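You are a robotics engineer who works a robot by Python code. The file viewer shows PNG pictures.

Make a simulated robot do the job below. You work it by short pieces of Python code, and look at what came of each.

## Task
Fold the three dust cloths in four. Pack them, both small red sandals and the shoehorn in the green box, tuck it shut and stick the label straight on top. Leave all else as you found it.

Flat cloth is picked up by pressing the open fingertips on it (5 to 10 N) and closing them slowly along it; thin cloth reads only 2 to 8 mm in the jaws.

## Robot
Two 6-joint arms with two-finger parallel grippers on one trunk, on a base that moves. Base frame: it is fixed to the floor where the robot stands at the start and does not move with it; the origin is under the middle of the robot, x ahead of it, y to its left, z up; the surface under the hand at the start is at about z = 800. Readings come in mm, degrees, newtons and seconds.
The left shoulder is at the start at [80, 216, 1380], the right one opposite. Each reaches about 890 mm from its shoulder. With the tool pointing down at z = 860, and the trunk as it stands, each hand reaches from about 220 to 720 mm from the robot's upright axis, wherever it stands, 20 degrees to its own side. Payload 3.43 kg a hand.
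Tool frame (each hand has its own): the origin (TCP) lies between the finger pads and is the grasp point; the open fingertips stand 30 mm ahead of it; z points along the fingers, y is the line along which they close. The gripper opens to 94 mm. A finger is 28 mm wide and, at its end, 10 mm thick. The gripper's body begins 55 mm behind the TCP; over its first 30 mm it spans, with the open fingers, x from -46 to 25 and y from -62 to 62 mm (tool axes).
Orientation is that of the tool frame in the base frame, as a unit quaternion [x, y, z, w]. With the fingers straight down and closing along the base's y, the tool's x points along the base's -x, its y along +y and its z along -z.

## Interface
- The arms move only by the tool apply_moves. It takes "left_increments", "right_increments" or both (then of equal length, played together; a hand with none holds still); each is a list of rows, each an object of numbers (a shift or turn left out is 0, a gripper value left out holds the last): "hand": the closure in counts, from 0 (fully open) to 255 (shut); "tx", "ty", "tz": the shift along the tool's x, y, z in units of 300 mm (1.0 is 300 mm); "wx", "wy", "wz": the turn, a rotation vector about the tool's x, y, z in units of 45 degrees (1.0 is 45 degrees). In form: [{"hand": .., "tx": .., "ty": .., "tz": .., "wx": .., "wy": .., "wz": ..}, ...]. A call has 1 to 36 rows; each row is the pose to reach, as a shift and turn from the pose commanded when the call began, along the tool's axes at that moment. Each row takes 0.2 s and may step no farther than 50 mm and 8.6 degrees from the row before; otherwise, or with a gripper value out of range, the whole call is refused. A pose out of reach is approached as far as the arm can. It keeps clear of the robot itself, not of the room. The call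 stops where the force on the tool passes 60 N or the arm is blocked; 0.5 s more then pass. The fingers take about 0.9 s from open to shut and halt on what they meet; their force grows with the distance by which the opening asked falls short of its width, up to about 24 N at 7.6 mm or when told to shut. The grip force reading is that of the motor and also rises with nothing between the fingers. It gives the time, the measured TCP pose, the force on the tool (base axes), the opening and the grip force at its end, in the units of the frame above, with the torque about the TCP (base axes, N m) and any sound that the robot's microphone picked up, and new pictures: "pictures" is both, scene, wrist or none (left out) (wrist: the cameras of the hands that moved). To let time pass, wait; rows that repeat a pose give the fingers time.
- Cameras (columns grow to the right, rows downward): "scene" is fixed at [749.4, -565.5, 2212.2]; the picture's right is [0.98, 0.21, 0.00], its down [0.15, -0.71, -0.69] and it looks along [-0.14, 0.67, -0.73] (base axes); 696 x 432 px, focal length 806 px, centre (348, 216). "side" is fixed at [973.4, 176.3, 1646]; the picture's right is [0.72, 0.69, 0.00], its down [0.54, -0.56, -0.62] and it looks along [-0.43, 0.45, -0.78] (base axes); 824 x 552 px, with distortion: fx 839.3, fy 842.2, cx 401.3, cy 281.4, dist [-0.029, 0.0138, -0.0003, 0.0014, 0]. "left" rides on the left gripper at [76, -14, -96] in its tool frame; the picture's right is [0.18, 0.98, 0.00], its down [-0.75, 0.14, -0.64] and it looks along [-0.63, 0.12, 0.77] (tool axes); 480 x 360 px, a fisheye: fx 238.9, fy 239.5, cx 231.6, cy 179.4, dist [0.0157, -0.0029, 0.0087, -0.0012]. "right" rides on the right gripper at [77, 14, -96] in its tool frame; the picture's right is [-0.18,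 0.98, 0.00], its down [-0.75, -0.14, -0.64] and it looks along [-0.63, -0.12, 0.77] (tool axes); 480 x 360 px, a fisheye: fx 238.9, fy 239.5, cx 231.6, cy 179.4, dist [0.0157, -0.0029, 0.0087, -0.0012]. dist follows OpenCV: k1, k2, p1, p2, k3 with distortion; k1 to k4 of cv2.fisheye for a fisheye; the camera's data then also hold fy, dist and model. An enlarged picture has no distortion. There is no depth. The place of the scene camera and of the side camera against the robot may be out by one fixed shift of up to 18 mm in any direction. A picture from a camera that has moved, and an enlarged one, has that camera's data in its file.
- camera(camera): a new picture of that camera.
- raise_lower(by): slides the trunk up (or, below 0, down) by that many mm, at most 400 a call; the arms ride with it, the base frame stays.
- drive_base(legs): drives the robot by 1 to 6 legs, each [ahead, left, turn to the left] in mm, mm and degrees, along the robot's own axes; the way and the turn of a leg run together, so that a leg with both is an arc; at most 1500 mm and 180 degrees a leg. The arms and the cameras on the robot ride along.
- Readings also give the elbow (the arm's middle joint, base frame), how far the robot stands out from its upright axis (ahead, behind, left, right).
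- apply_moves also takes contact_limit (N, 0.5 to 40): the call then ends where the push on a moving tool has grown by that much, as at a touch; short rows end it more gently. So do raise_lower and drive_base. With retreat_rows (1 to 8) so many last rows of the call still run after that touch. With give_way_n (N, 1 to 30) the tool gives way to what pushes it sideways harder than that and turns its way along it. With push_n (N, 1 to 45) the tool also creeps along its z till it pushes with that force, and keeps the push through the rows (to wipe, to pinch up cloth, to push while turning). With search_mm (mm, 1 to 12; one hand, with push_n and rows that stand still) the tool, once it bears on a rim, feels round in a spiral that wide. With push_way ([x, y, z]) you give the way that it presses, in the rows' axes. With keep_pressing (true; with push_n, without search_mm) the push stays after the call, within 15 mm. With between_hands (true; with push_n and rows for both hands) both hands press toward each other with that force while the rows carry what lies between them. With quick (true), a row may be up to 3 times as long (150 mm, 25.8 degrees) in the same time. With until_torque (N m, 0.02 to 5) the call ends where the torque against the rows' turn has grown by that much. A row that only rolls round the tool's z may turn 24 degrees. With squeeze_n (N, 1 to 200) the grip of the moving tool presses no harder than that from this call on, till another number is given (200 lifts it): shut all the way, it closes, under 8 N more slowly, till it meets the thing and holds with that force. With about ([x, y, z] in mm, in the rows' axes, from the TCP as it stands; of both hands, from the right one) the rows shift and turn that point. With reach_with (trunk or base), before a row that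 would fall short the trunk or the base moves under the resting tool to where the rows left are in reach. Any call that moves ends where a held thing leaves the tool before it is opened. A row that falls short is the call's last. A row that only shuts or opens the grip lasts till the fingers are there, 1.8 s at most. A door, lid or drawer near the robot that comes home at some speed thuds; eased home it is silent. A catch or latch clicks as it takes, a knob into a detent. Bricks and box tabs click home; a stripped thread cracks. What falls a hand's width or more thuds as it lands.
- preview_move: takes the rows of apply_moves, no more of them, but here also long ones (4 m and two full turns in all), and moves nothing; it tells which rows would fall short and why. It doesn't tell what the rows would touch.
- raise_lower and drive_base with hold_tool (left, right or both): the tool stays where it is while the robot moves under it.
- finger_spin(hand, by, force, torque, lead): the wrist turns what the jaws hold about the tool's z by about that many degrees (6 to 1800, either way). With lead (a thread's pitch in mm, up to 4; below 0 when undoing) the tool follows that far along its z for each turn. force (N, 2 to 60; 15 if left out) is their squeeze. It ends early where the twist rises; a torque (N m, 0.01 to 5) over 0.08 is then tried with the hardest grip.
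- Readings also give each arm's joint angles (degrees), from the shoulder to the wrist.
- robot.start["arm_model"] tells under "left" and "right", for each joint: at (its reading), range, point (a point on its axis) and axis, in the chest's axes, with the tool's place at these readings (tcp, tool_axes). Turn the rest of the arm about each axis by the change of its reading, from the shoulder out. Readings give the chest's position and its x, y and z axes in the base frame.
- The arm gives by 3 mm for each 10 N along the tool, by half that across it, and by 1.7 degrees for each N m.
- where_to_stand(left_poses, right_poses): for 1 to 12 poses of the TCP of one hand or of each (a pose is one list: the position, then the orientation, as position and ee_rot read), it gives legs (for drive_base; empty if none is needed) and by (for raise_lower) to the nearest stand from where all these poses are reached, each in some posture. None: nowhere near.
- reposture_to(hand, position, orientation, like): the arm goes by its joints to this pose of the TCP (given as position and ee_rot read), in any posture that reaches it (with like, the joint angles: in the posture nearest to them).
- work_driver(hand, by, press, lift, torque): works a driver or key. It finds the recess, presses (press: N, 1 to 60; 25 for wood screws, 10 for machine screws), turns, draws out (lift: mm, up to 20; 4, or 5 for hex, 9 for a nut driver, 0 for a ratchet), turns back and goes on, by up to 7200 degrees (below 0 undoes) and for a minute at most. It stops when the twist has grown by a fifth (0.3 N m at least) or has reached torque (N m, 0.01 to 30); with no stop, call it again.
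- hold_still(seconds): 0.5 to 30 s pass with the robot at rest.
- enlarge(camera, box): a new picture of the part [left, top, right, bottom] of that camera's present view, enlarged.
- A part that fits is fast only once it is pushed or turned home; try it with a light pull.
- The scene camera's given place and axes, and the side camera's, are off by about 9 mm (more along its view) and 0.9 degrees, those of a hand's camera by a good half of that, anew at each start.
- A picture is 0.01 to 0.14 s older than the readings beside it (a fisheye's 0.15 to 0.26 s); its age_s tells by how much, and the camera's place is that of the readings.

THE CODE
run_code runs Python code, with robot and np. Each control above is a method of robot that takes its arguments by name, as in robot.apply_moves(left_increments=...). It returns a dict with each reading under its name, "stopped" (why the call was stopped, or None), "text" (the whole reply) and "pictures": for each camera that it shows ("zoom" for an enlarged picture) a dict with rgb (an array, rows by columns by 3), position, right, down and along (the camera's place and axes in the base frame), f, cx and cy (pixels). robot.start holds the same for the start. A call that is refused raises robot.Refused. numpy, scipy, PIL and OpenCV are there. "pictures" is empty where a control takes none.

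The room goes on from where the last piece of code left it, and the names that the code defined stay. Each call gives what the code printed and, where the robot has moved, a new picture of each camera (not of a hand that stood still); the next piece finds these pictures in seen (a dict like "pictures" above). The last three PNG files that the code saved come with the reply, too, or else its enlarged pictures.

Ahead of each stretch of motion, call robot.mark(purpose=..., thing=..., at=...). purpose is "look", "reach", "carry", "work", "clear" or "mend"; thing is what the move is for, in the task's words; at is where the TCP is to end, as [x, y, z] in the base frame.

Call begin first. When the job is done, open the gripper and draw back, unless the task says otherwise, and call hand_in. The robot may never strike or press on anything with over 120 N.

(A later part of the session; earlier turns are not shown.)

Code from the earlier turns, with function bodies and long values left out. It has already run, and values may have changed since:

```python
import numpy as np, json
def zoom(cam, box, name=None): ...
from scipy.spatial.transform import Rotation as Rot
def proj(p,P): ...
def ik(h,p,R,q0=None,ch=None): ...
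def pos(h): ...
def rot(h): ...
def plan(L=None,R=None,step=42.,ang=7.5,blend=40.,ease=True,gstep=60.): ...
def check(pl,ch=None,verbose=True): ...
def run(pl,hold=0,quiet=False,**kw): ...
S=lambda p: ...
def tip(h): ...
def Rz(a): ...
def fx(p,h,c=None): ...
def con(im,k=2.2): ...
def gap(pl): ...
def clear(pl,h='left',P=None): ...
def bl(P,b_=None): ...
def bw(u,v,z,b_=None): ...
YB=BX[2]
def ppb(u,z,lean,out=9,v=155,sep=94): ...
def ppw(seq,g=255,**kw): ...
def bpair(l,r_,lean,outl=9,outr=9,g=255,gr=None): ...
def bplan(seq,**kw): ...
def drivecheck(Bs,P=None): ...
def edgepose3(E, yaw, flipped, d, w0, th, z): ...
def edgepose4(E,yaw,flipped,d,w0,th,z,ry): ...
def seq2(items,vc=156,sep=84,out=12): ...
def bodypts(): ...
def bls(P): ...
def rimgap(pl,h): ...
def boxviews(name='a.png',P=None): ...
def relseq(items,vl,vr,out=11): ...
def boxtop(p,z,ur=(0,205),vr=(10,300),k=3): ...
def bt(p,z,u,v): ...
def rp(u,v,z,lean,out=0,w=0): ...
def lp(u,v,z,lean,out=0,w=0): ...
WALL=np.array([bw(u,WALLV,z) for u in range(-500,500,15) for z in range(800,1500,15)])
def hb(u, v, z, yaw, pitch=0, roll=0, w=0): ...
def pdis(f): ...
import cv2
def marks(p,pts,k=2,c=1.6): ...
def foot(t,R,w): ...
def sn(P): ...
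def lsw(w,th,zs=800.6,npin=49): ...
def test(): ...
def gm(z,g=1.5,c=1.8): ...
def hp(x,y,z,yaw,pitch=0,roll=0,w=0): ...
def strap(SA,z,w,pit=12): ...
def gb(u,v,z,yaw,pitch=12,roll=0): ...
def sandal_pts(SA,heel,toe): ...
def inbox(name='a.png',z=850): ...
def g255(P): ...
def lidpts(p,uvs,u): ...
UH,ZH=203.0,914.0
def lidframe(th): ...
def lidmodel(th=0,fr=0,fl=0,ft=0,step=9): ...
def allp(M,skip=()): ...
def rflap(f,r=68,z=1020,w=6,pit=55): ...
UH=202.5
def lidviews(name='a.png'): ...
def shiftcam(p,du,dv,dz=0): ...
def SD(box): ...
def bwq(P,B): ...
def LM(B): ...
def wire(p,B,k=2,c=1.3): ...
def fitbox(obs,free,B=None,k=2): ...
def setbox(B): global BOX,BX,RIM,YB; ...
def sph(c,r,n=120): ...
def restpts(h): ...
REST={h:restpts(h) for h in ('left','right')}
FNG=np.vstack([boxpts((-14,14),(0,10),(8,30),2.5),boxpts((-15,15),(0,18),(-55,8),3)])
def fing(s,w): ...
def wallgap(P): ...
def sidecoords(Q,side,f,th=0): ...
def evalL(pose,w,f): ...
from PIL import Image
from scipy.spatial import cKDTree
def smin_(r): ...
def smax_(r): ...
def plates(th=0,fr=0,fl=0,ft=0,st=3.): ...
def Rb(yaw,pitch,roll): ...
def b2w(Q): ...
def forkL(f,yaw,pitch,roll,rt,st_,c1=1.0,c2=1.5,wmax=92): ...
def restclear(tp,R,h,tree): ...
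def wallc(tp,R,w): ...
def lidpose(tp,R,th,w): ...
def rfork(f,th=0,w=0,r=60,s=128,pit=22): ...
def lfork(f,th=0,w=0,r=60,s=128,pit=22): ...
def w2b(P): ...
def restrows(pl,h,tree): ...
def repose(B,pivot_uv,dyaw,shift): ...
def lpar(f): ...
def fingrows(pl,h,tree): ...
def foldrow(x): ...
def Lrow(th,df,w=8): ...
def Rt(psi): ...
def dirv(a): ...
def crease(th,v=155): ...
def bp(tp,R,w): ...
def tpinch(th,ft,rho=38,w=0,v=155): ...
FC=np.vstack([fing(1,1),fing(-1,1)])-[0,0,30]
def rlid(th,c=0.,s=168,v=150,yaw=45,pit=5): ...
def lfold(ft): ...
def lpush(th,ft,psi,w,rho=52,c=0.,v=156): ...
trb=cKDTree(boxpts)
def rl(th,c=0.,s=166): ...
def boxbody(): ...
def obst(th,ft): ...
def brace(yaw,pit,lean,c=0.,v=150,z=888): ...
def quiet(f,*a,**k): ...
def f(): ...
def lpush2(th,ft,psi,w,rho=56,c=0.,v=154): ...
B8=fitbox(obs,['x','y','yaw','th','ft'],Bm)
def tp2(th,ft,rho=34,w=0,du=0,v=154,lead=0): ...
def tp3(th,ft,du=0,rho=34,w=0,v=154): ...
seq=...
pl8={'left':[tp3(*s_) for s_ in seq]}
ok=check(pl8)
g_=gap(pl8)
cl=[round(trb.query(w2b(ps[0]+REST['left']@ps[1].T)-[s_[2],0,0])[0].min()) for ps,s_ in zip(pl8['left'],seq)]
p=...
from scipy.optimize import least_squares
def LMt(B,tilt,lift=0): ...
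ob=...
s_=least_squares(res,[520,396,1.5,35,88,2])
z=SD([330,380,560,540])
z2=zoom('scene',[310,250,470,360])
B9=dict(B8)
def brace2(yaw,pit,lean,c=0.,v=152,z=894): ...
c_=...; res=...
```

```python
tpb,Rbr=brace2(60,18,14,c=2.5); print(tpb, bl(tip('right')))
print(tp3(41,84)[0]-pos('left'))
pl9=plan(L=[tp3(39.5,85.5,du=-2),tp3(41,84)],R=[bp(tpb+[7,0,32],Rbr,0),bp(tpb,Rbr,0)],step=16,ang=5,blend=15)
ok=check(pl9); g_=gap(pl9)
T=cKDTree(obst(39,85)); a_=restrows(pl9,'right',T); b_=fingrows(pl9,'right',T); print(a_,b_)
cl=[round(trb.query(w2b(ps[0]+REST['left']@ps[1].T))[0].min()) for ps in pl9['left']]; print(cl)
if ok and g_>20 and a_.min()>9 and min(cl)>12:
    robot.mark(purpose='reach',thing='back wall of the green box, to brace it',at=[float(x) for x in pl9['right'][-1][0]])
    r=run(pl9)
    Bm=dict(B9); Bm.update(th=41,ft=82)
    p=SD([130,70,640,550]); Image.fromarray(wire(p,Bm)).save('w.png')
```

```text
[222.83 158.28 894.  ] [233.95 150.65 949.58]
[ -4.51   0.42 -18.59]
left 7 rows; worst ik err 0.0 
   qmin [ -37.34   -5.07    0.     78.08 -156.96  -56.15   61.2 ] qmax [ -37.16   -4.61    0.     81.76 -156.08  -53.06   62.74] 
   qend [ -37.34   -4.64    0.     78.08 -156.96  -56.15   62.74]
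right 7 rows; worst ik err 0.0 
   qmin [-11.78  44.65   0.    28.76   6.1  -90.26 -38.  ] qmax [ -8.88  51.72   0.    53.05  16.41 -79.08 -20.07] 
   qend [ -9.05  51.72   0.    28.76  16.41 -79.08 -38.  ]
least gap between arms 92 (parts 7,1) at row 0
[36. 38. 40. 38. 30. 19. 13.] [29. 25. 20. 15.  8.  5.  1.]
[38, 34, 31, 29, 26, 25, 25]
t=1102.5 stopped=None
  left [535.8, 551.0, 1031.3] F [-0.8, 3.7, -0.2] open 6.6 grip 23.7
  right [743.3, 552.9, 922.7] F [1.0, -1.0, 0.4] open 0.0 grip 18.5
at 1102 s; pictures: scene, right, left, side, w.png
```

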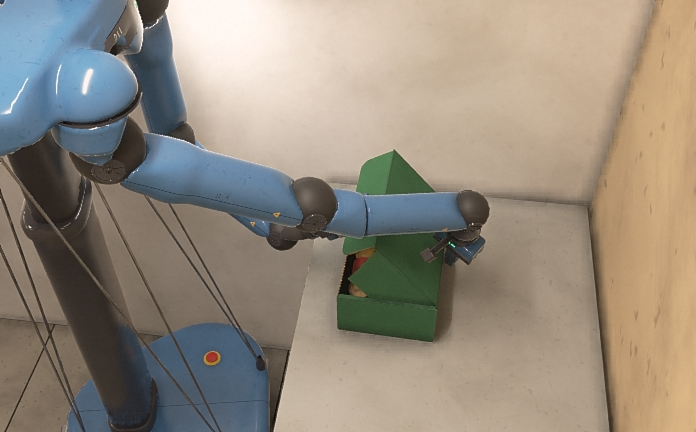

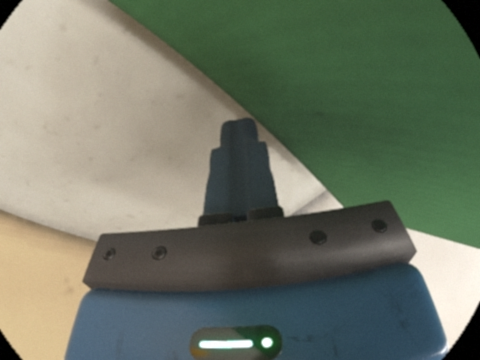

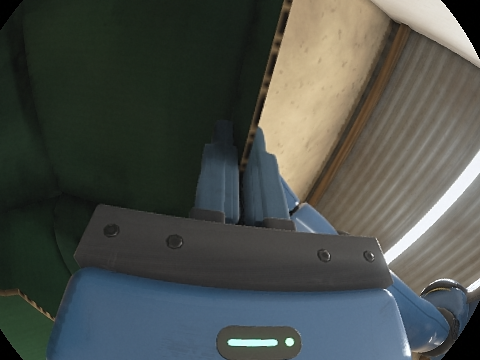

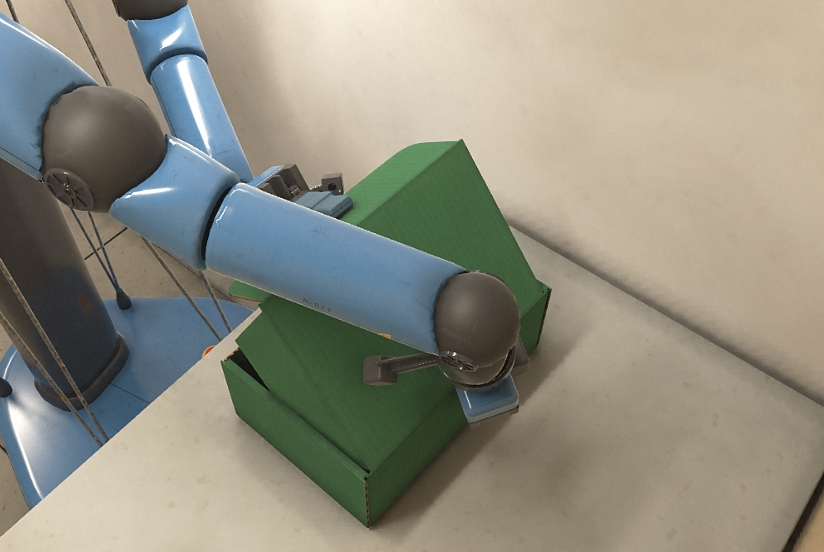

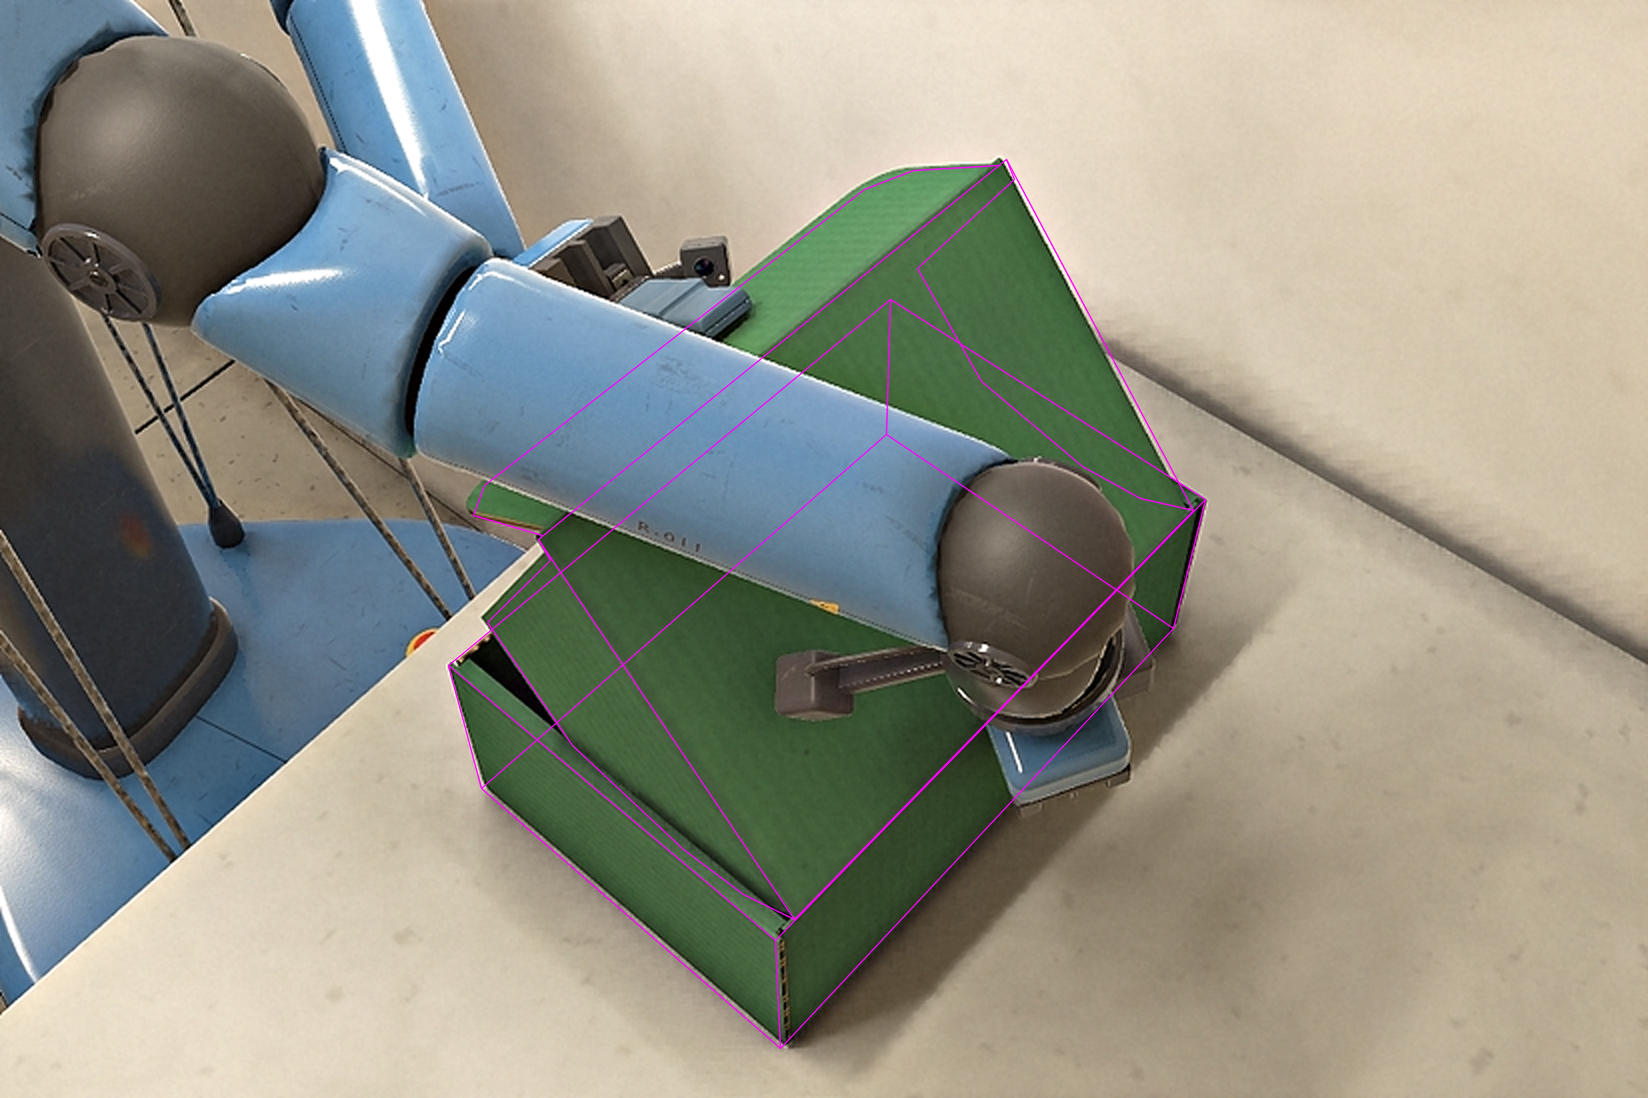

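```python
FN=FNG.copy(); FN[FN[:,2]<9,1]=np.where(FN[FN[:,2]<9,1]<1,-1.8,FN[FN[:,2]<9,1])
def fing2(s,w): return np.c_[FN[:,0],s*(FN[:,1]+w/2),FN[:,2]-30]
def lpush3(th,ft,psi,w,rho=34,c=0.,v=154,info=False):
    R=Rt(psi); nrm=dirv(th+ft-90); d=dirv(th+ft)
    U=(fing2(1,w)-[0,w/2,0])@R.T; Lo=(fing2(-1,w)-[0,w/2,0])@R.T
    m=(U@d+rho)<=76; t=(U@nrm)[m].min()
    ml=((Lo@d+rho)<=76)&(Lo@nrm>t-4)
    if ml.any() and w<30: t=min(t,(Lo@nrm)[ml].min())
    o=crease(th,v)+rho*d+nrm*(1.5+c-t); tp=o-R[:,1]*w/2
    if info:
        T=cKDTree(plates(th,90,90,ft)['T'])
        return (round(T.query(o+Lo)[0].min()-1.5),round(trb.query(o+Lo)[0].min()),round(trb.query(tp+(REST['left']-[0,0,30])@R.T)[0].min()))
    return bp(tp,R,w)
print(lpush3(41,82,125,6.6)[0]-pos('left'))
seq=[(41,82,123,14),(41,82,119,30),(41.2,83,114,47),(41.5,84,109,62),(42,85.5,104,70),(43,88,99,68),(44.5,91,94,64),(46,93.5,90,61),(48,95.5,86,58),(49.3,96.6,83,57),(50,97,82,56)]
print([lpush3(*s_,info=True) for s_ in seq])
tpb,Rbr=brace2(60,18,14,c=0.8); brc=bp(tpb,Rbr,0)
plA={'left':[lpush3(*s_,c=-0.5) for s_ in seq],'right':[brc]*len(seq)}
ok=check(plA); c_=clear(plA,'left',WALL); g_=gap(plA)
print(np.round([np.linalg.norm(a[0]-b[0]) for a,b in zip(plA['left'],plA['left'][1:])]))
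```

```text
[-1.81 -0.41  2.49]
[(6, 64, 22), (20, 52, 20), (33, 41, 19), (44, 31, 18), (47, 28, 23), (40, 32, 34), (30, 35, 45), (23, 36, 54), (17, 34, 62), (16, 32, 68), (15, 32, 71)]
left 11 rows; worst ik err 0.0 
   qmin [ -42.36  -16.44    0.     78.48 -155.71  -54.2   -18.08] qmax [-37.41  -4.82   0.   108.36 -70.38 -27.66  61.92] 
   qend [-42.36 -16.44   0.   108.36 -70.38 -29.99 -18.08]
right 11 rows; worst ik err 0.0 
   qmin [ -9.11  50.84   0.    30.55  16.37 -79.93 -37.68] qmax [ -9.11  50.84   0.    30.55  16.37 -79.93 -37.68] 
   qend [ -9.11  50.84   0.    30.55  16.37 -79.93 -37.68]
left arm to obstacle: 70 (part 0, row 10)
least gap between arms 103 (parts 7,4) at row 3
[7. 7. 7. 5. 5. 6. 5. 6. 4. 2.]
at 1102 s; pictures: none, as the robot has not moved
```

```python
seq=[(41,84,123,14),(41,84.5,119,30),(41.2,85.5,114,47),(41.5,87,109,62),(42,88.5,104,70),(43,90.5,99,68),(44.5,93,94,64),(46,95,90,61),(48,96.5,86,58),(49.3,97.5,83,57),(50,98,82,56)]
plA={'left':[lpush3(*s_,c=-1.0) for s_ in seq],'right':[brc]*len(seq)}
assert check(plA,verbose=False)
robot.mark(purpose='work',thing='front tuck flap of the green box, folded under',at=[float(x) for x in plA['left'][-1][0]])
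r=run(plA)
Bm=dict(B9); Bm.update(th=50,ft=98)
p=SD([130,70,640,550]); Image.fromarray(wire(p,Bm)).save('w.png')
z2=zoom('scene',[290,200,470,360]); Image.fromarray(wire(S(z2) if callable(S) else z2,Bm)).save('z.png')
```

```text
t=1105.1 stopped=None
  left [512.8, 549.7, 993.0] F [-6.6, 4.6, 6.0] open 55.8 grip 2.1
  right [743.2, 553.2, 923.7] F [4.7, -2.5, -1.0] open 0.0 grip 18.0
at 1105 s; pictures: scene, left, side, w.png, z.png
```

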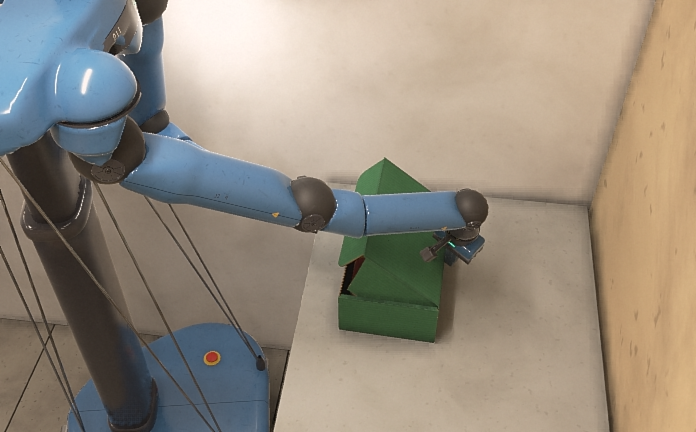

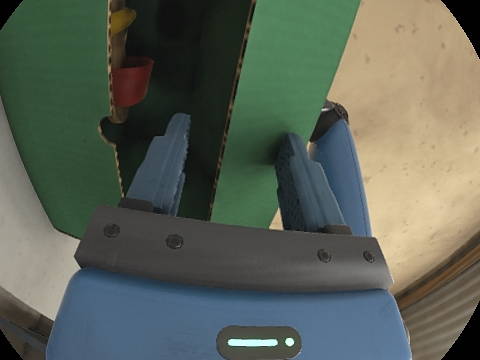

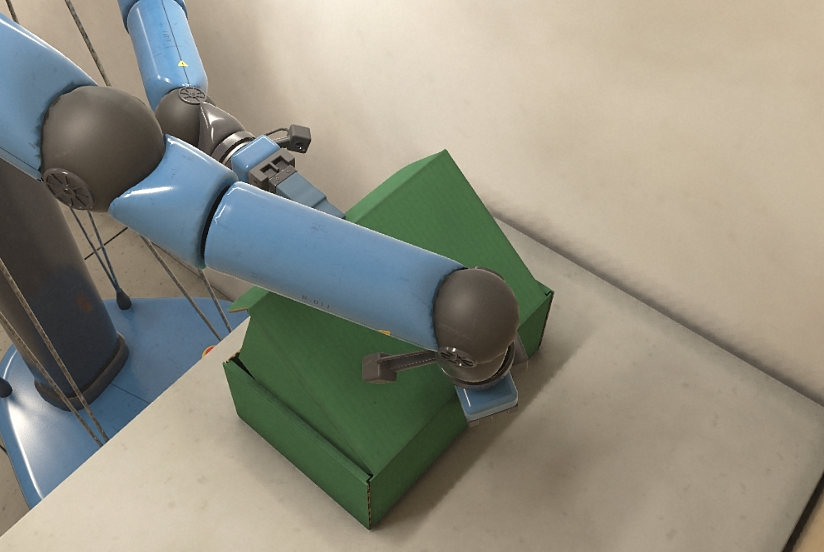

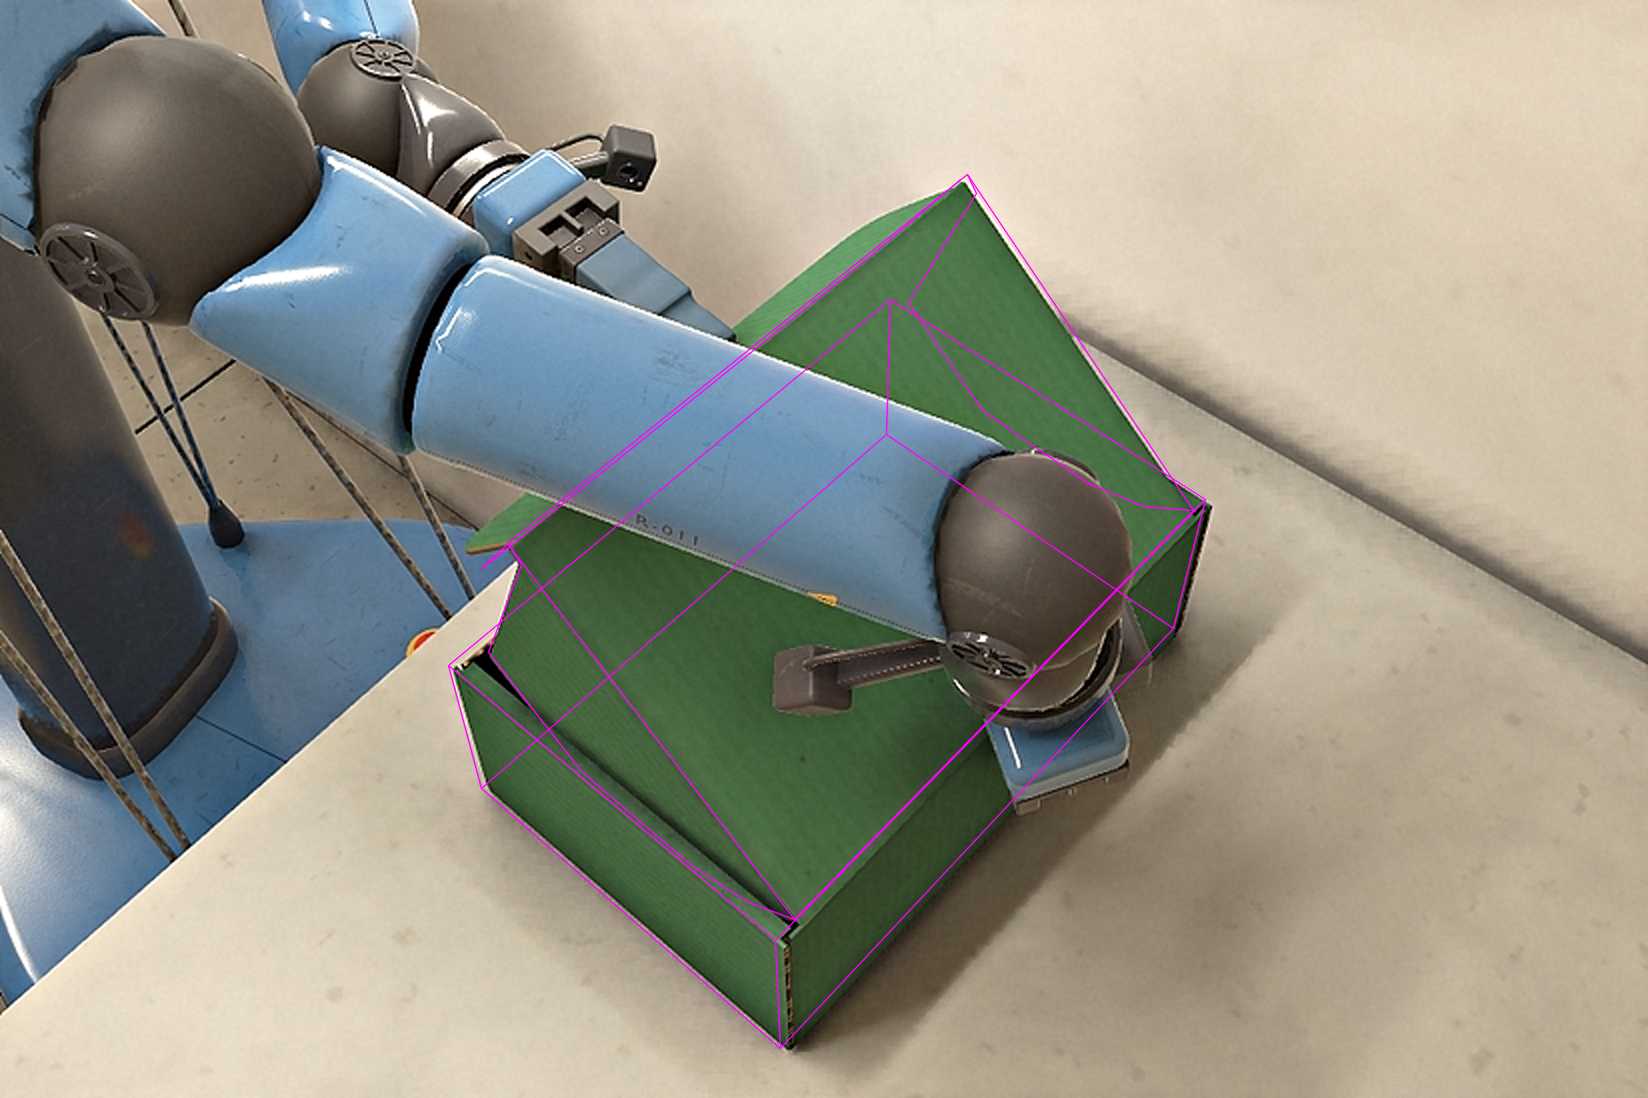

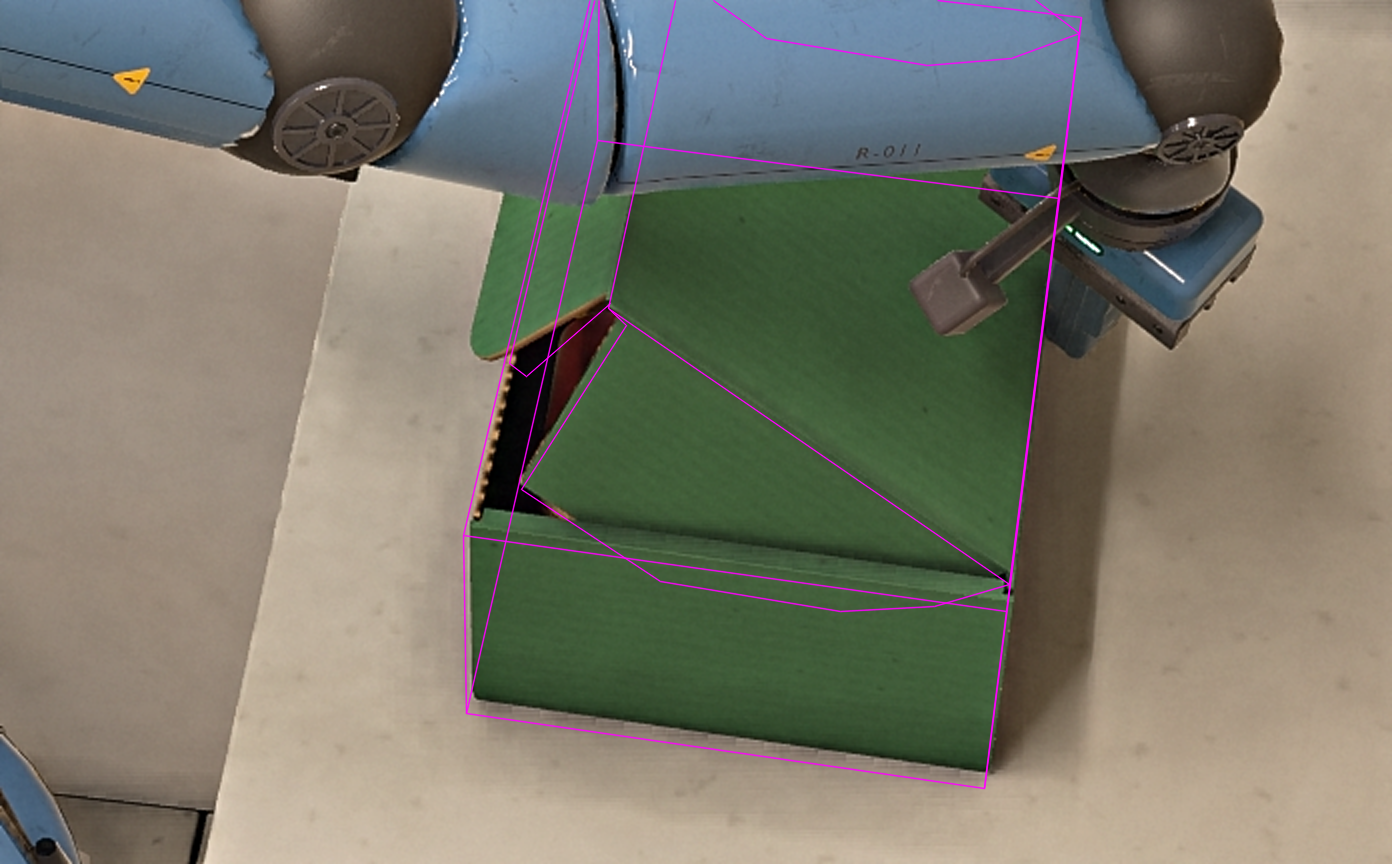

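```python
z2s=S(z2)
def fit2(ob_side,ob_scene,B,p,z2s,x0):
    def res(x):
        B_=dict(B); B_.update(x=x[0],y=x[1],yaw=x[2],th=x[3],ft=x[4]); m=LM2(B_)
        a=[proj(p,m[k])*2-np.array(uv) for k,uv in ob_side]
        b=[proj(z2s,m[k])*2+x[5:7]-np.array(uv) for k,uv in ob_scene]
        return np.concatenate(a+b)
    s_=least_squares(res,x0+[0,0]); print(s_.x.round(1), np.hypot(*s_.fun.reshape(-1,2).T).round(1))
    B_=dict(B); B_.update(zip(('x','y','yaw','th','ft'),s_.x[:5])); return B_,s_.x[5:7]
def LM2(B):
    m=LM(B); c=np.array([UH,0,ZH])+200*dirv(B['th']); d=dirv(B['th']+B['ft'])
    for k,(r_,v) in dict(TR0=(0,13.5),TRs=(58,14),TRm=(71,19),TRe=(76,34),TLe=(76,274)).items(): m[k]=bwq(c+r_*d+[0,v,0],B)
    m['Rc']=bwq(c+[0,11.2,0],B); m['Lc']=bwq(c+[0,298,0],B)
    return m
so=[('brb',(790,1051)),('blb',(1177,634)),('blt',(1211,506)),('brt',(784,944)),('frb',(488,791)),('frt',(455,670)),('Rc',(507,546)),('Lc',(965,182)),('TRs',(470,553))]
sc=[('frb',(475,697)),('brb',(992,771)),('frt',(472,521)),('brt',(1013,597)),('Rc',(608,303)),('TRm',(478,356))]
B10,sh=fit2(so,sc,B9,p,z2s,[526,396,1.7,51,85]); setbox(B10)
RL_=Rz(-YB)@rot('left'); tL=bl(tip('left')); psi=np.degrees(np.arctan2(RL_[0,2],-RL_[2,2]))
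up=tL+RL_[:,1]*55.8/2; c=crease(B10['th']); d=up-c; ph=B10['th']+B10['ft']; print('psi',psi,'upper pad',up,'rho',d@dirv(ph),'off',d@dirv(ph-90))
zl=fx(zoom('left',[60,0,400,260]),'left'); Image.fromarray(wire(zl,B10)).save('z.png')
```

```text
[527.5 396.9   1.7  51.5  87.4  -2.8 -14.9] [3.8 4.5 3.5 2.1 2.3 0.7 1.9 6.1 5.2 2.2 3.  0.6 2.5 9.  2.5]
psi 82.60079420984628 upper pad [  23.15  152.95 1016.8 ] rho 31.36693039036451 off 2.9320598436766145
at 1105 s; pictures: z.png
```

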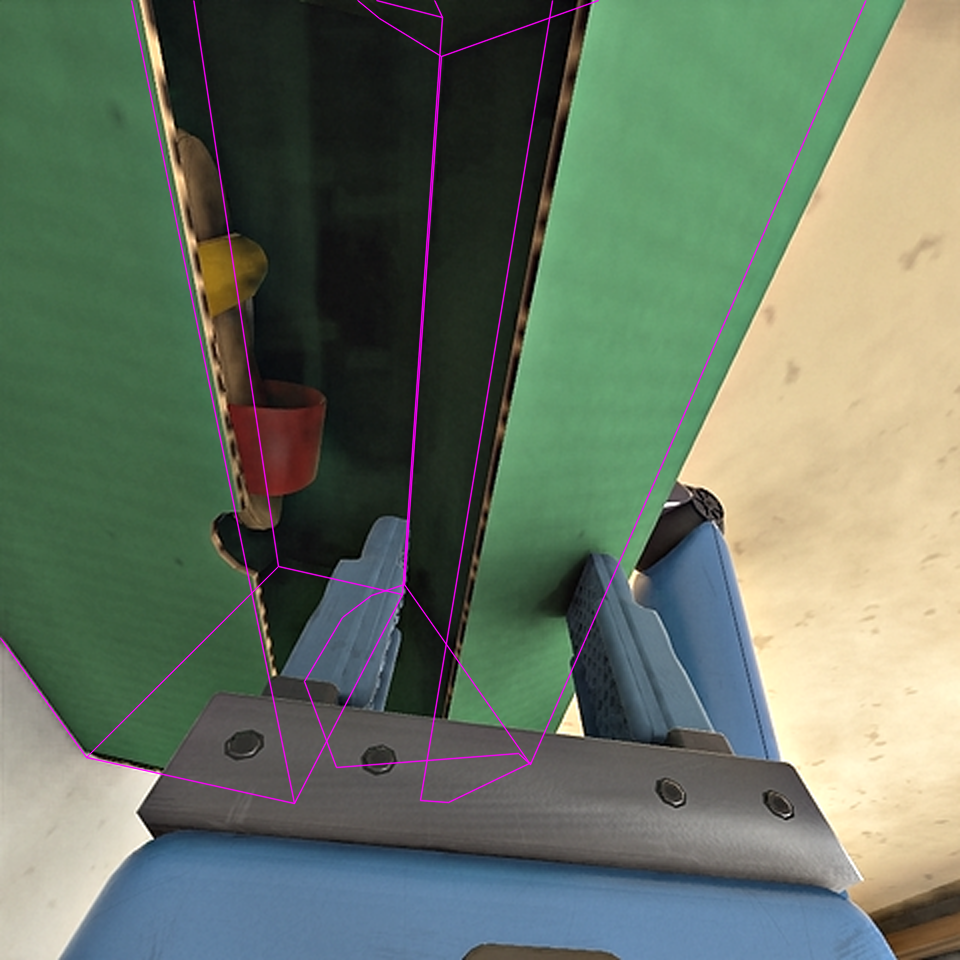

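```python
print(lpush3(51.5,87.4,82.6,55.8,rho=31.4,c=1.4,v=153)[0]-pos('left'))
seq=[(51.8,89,80.5,56,1.2),(52.8,92,77,56,0.7),(54.2,94.5,73.5,56,0.2),(55.8,96.5,70,56,-0.4),(57.4,98,67,56,-1),(59,99.3,65,56,-1.6),(60,100,64,56,-2)]
print([lpush3(*s_[:4],rho=31.4,info=True) for s_ in seq])
plB={'left':[lpush3(*s_[:4],rho=31.4,c=s_[4],v=153) for s_ in seq]}
assert check(plB,verbose=False) and clear(plB,'left',WALL)>20
r=run(plB)
Bm=dict(B10); Bm.update(th=60,ft=100)
def shiftwire(z,B,sh):
    z=dict(z); z['cx']=z['cx']+sh[0]/2; z['cy']=z['cy']+sh[1]/2; return wire(z,B)
p=SD([130,70,640,550]); Image.fromarray(wire(p,Bm)).save('w.png')
z2s=S(zoom('scene',[290,200,470,360])); Image.fromarray(shiftwire(z2s,Bm,sh)).save('z.png')
```

```text
[ 0.   -0.17 -0.06]
[(13, 33, 78), (12, 33, 83), (10, 29, 89), (10, 24, 94), (10, 21, 98), (12, 18, 100), (13, 18, 101)]
left arm to obstacle: 69 (part 0, row 0)
t=1106.8 stopped=None
  left [500.8, 548.6, 972.8] F [-6.9, 0.8, 3.7] open 54.9 grip 0.1
  right [743.6, 553.2, 923.8] F [5.5, -1.7, -1.3] open 0.0 grip 18.5
at 1107 s; pictures: scene, left, side, w.png, z.png
```

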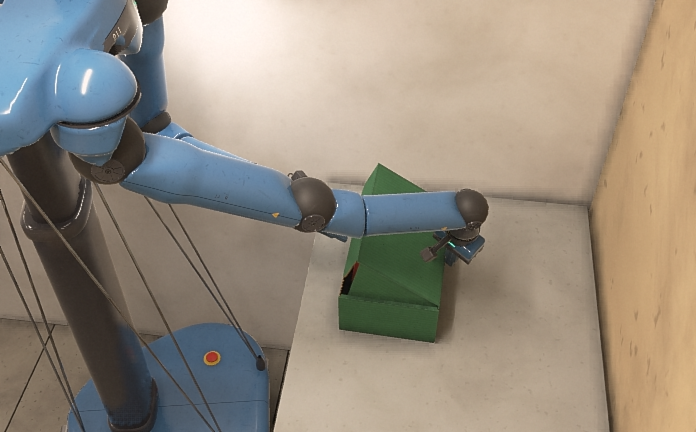

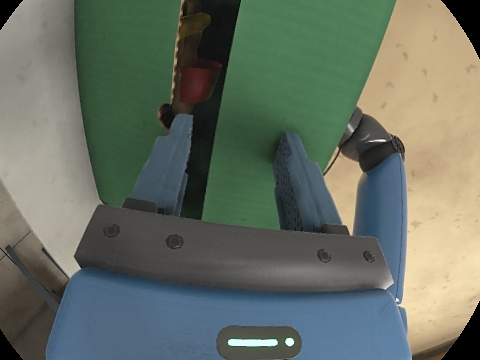

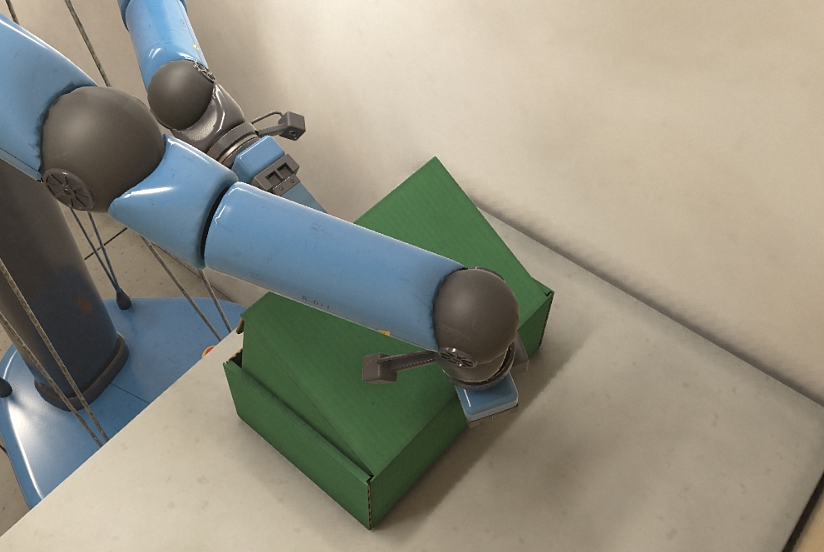

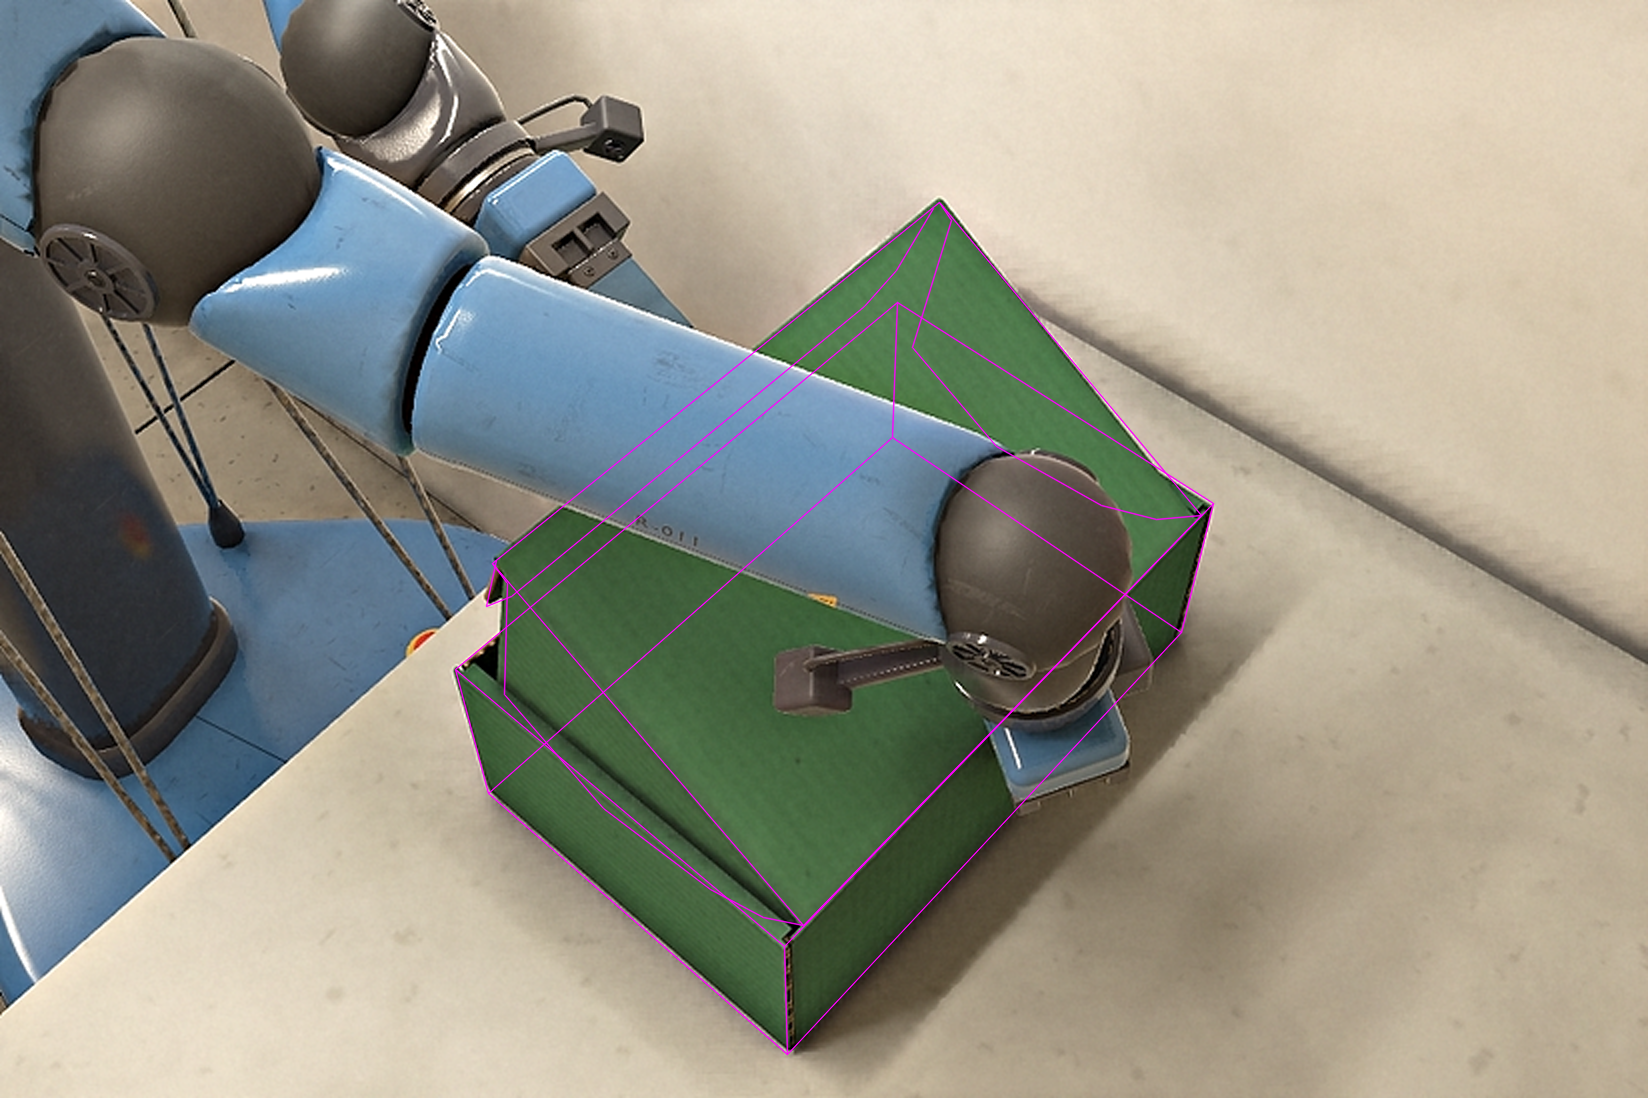

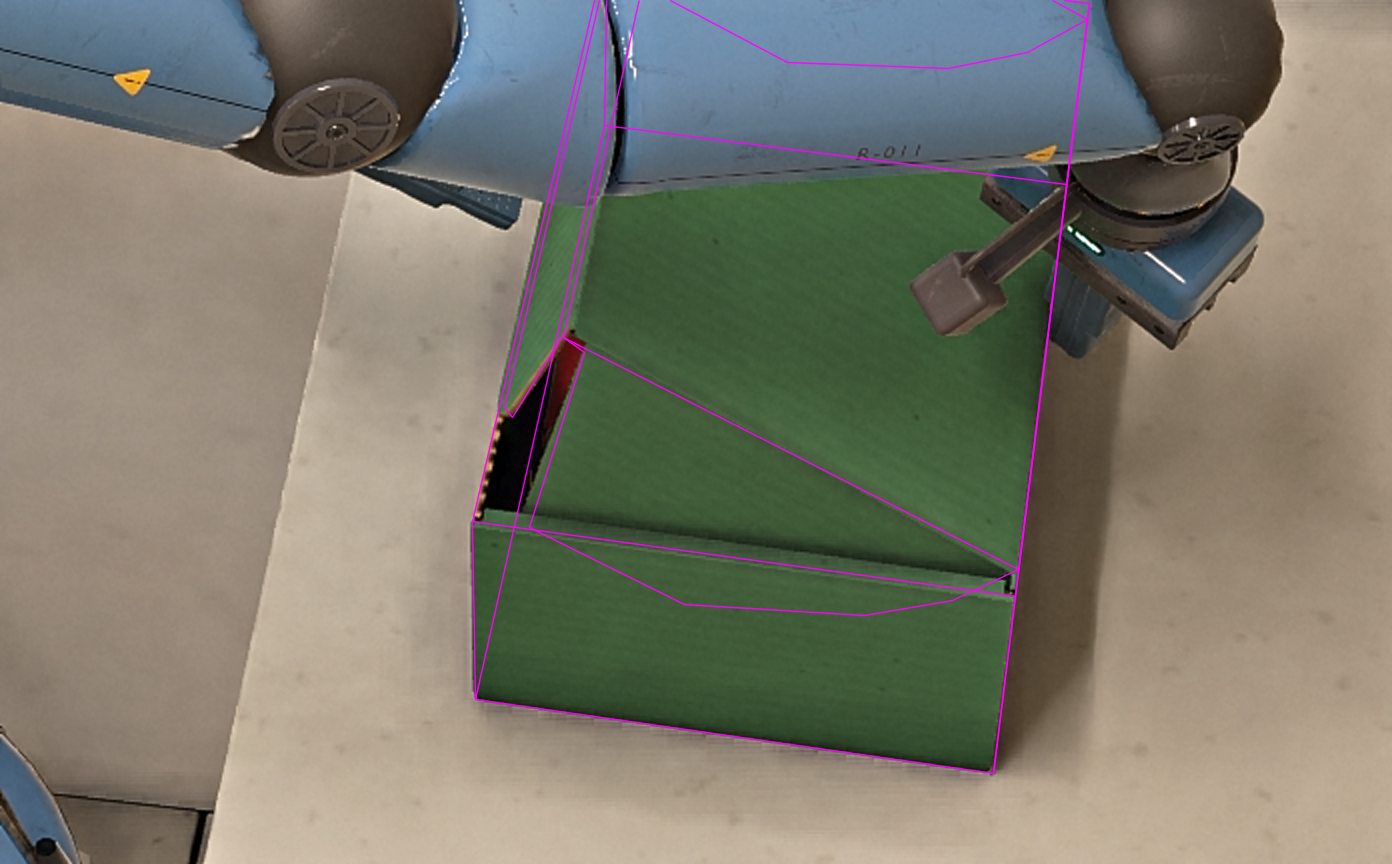

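```python
so=[('brb',(791,1052)),('blb',(1178,635)),('blt',(1212,506)),('brt',(785,945)),('frb',(488,791)),('frt',(456,670)),('Rc',(495,559)),('Lc',(940,199)),('TRs',(486,600))]
sc=[('frb',(475,697)),('brb',(993,771)),('frt',(473,521)),('brt',(1014,597)),('Rc',(572,336)),('TRm',(504,414))]
B11,sh=fit2(so,sc,B10,p,z2s,[527,397,1.7,59,99]); setbox(B11)
RL_=Rz(-YB)@rot('left'); tL=bl(tip('left')); psi=np.degrees(np.arctan2(RL_[0,2],-RL_[2,2]))
up=tL+RL_[:,1]*54.9/2; c=crease(B11['th']); d=up-c; ph=B11['th']+B11['ft']; print('psi',psi,'upper pad',up,'rho',d@dirv(ph),'off',d@dirv(ph-90),'edge',c+76*dirv(ph))
zl=fx(zoom('left',[100,0,400,240]),'left')
def lines(z,Ls,k=2):
    im=np.ascontiguousarray(cv2.resize(con(z['rgb'],1.3),None,fx=k,fy=k,interpolation=cv2.INTER_CUBIC))
    for (u,zz),col in Ls:
        a=proj(z,bw(u,20,zz))*k; b=proj(z,bw(u,200,zz))*k
        cv2.line(im,tuple(int(x) for x in a),tuple(int(x) for x in b),col,1,cv2.LINE_AA)
    return im
e=c+76*dirv(ph)+1.5*dirv(ph-90); cc=c+1.5*dirv(ph-90)+1.5*dirv(B11['th']-90)
Image.fromarray(lines(zl,[((-1,913),(255,0,0)),((2.3,913),(255,255,0)),((e[0],e[2]),(255,0,255)),((cc[0],cc[2]),(0,0,255))])).save('z.png')
```

```text
[528.1 396.9   1.7  58.4 101.3  -3.  -14.9] [ 3.3  4.6  3.2  1.9  3.3  0.6  4.7  5.3  3.4  2.8  3.   1.1  3.1 11.3  4.3]
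psi 63.91634817000802 upper pad [ 16.3  152.49 984.26] rho 37.77222783225595 off 2.909567702079761 edge [  5.8  155.   947.39]
at 1107 s; pictures: z.png
```

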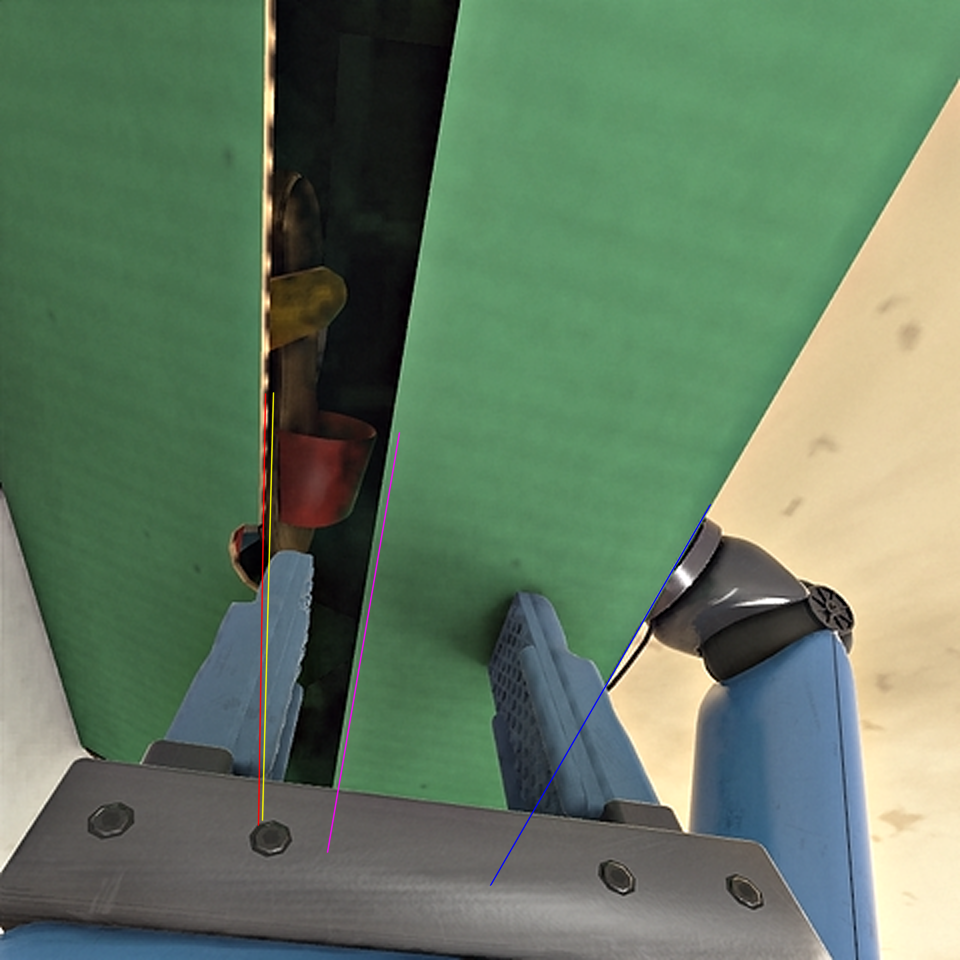

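```python
print(lpush3(58.4,101.3,64,54.9,rho=37.8,c=0.4,v=152.5)[0]-pos('left'))
seq=[(59.2,102.5),(60.8,104),(62.6,105),(64.5,105.6),(66.5,105.8),(68.5,105.6),(70.5,105),(72.5,104),(74.2,102.8),(75,102)]
print([lpush3(a,b,63,55,rho=37.8,info=True) for a,b in seq])
plC={'left':[lpush3(a,b,63,55,rho=37.8,c=0.2,v=152.5) for a,b in seq]}
print([round(trb.query(w2b(p_+fing(1,55)@R_.T))[0].min()) for p_,R_,g in plC['left']])
assert check(plC,verbose=False) and clear(plC,'left',WALL)>20
robot.mark(purpose='work',thing='front tuck flap of the green box, tucked behind the front wall',at=[float(x) for x in plC['left'][-1][0]])
r=run(plC)
Bm=dict(B11); Bm.update(th=74,ft=102)
p=SD([130,70,640,550]); Image.fromarray(wire(p,Bm)).save('w.png')
z2s=S(zoom('scene',[290,200,470,360])); Image.fromarray(shiftwire(z2s,Bm,sh)).save('z.png')
```

```text
[0.04 0.07 0.03]
[(19, 16, 101), (21, 15, 100), (23, 13, 99), (25, 13, 97), (27, 15, 96), (28, 17, 94), (29, 18, 93), (30, 20, 91), (31, 21, 90), (31, 22, 89)]
[70, 64, 58, 51, 44, 38, 31, 24, 18, 15]
left arm to obstacle: 66 (part 0, row 9)
t=1109.1 stopped=None
  left [486.8, 548.2, 917.1] F [-4.3, 0.9, 3.1] open 54.9 grip 0.1
  right [743.4, 553.2, 923.7] F [4.5, -1.8, -0.7] open 0.0 grip 18.3
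at 1109 s; pictures: scene, left, side, w.png, z.png
```

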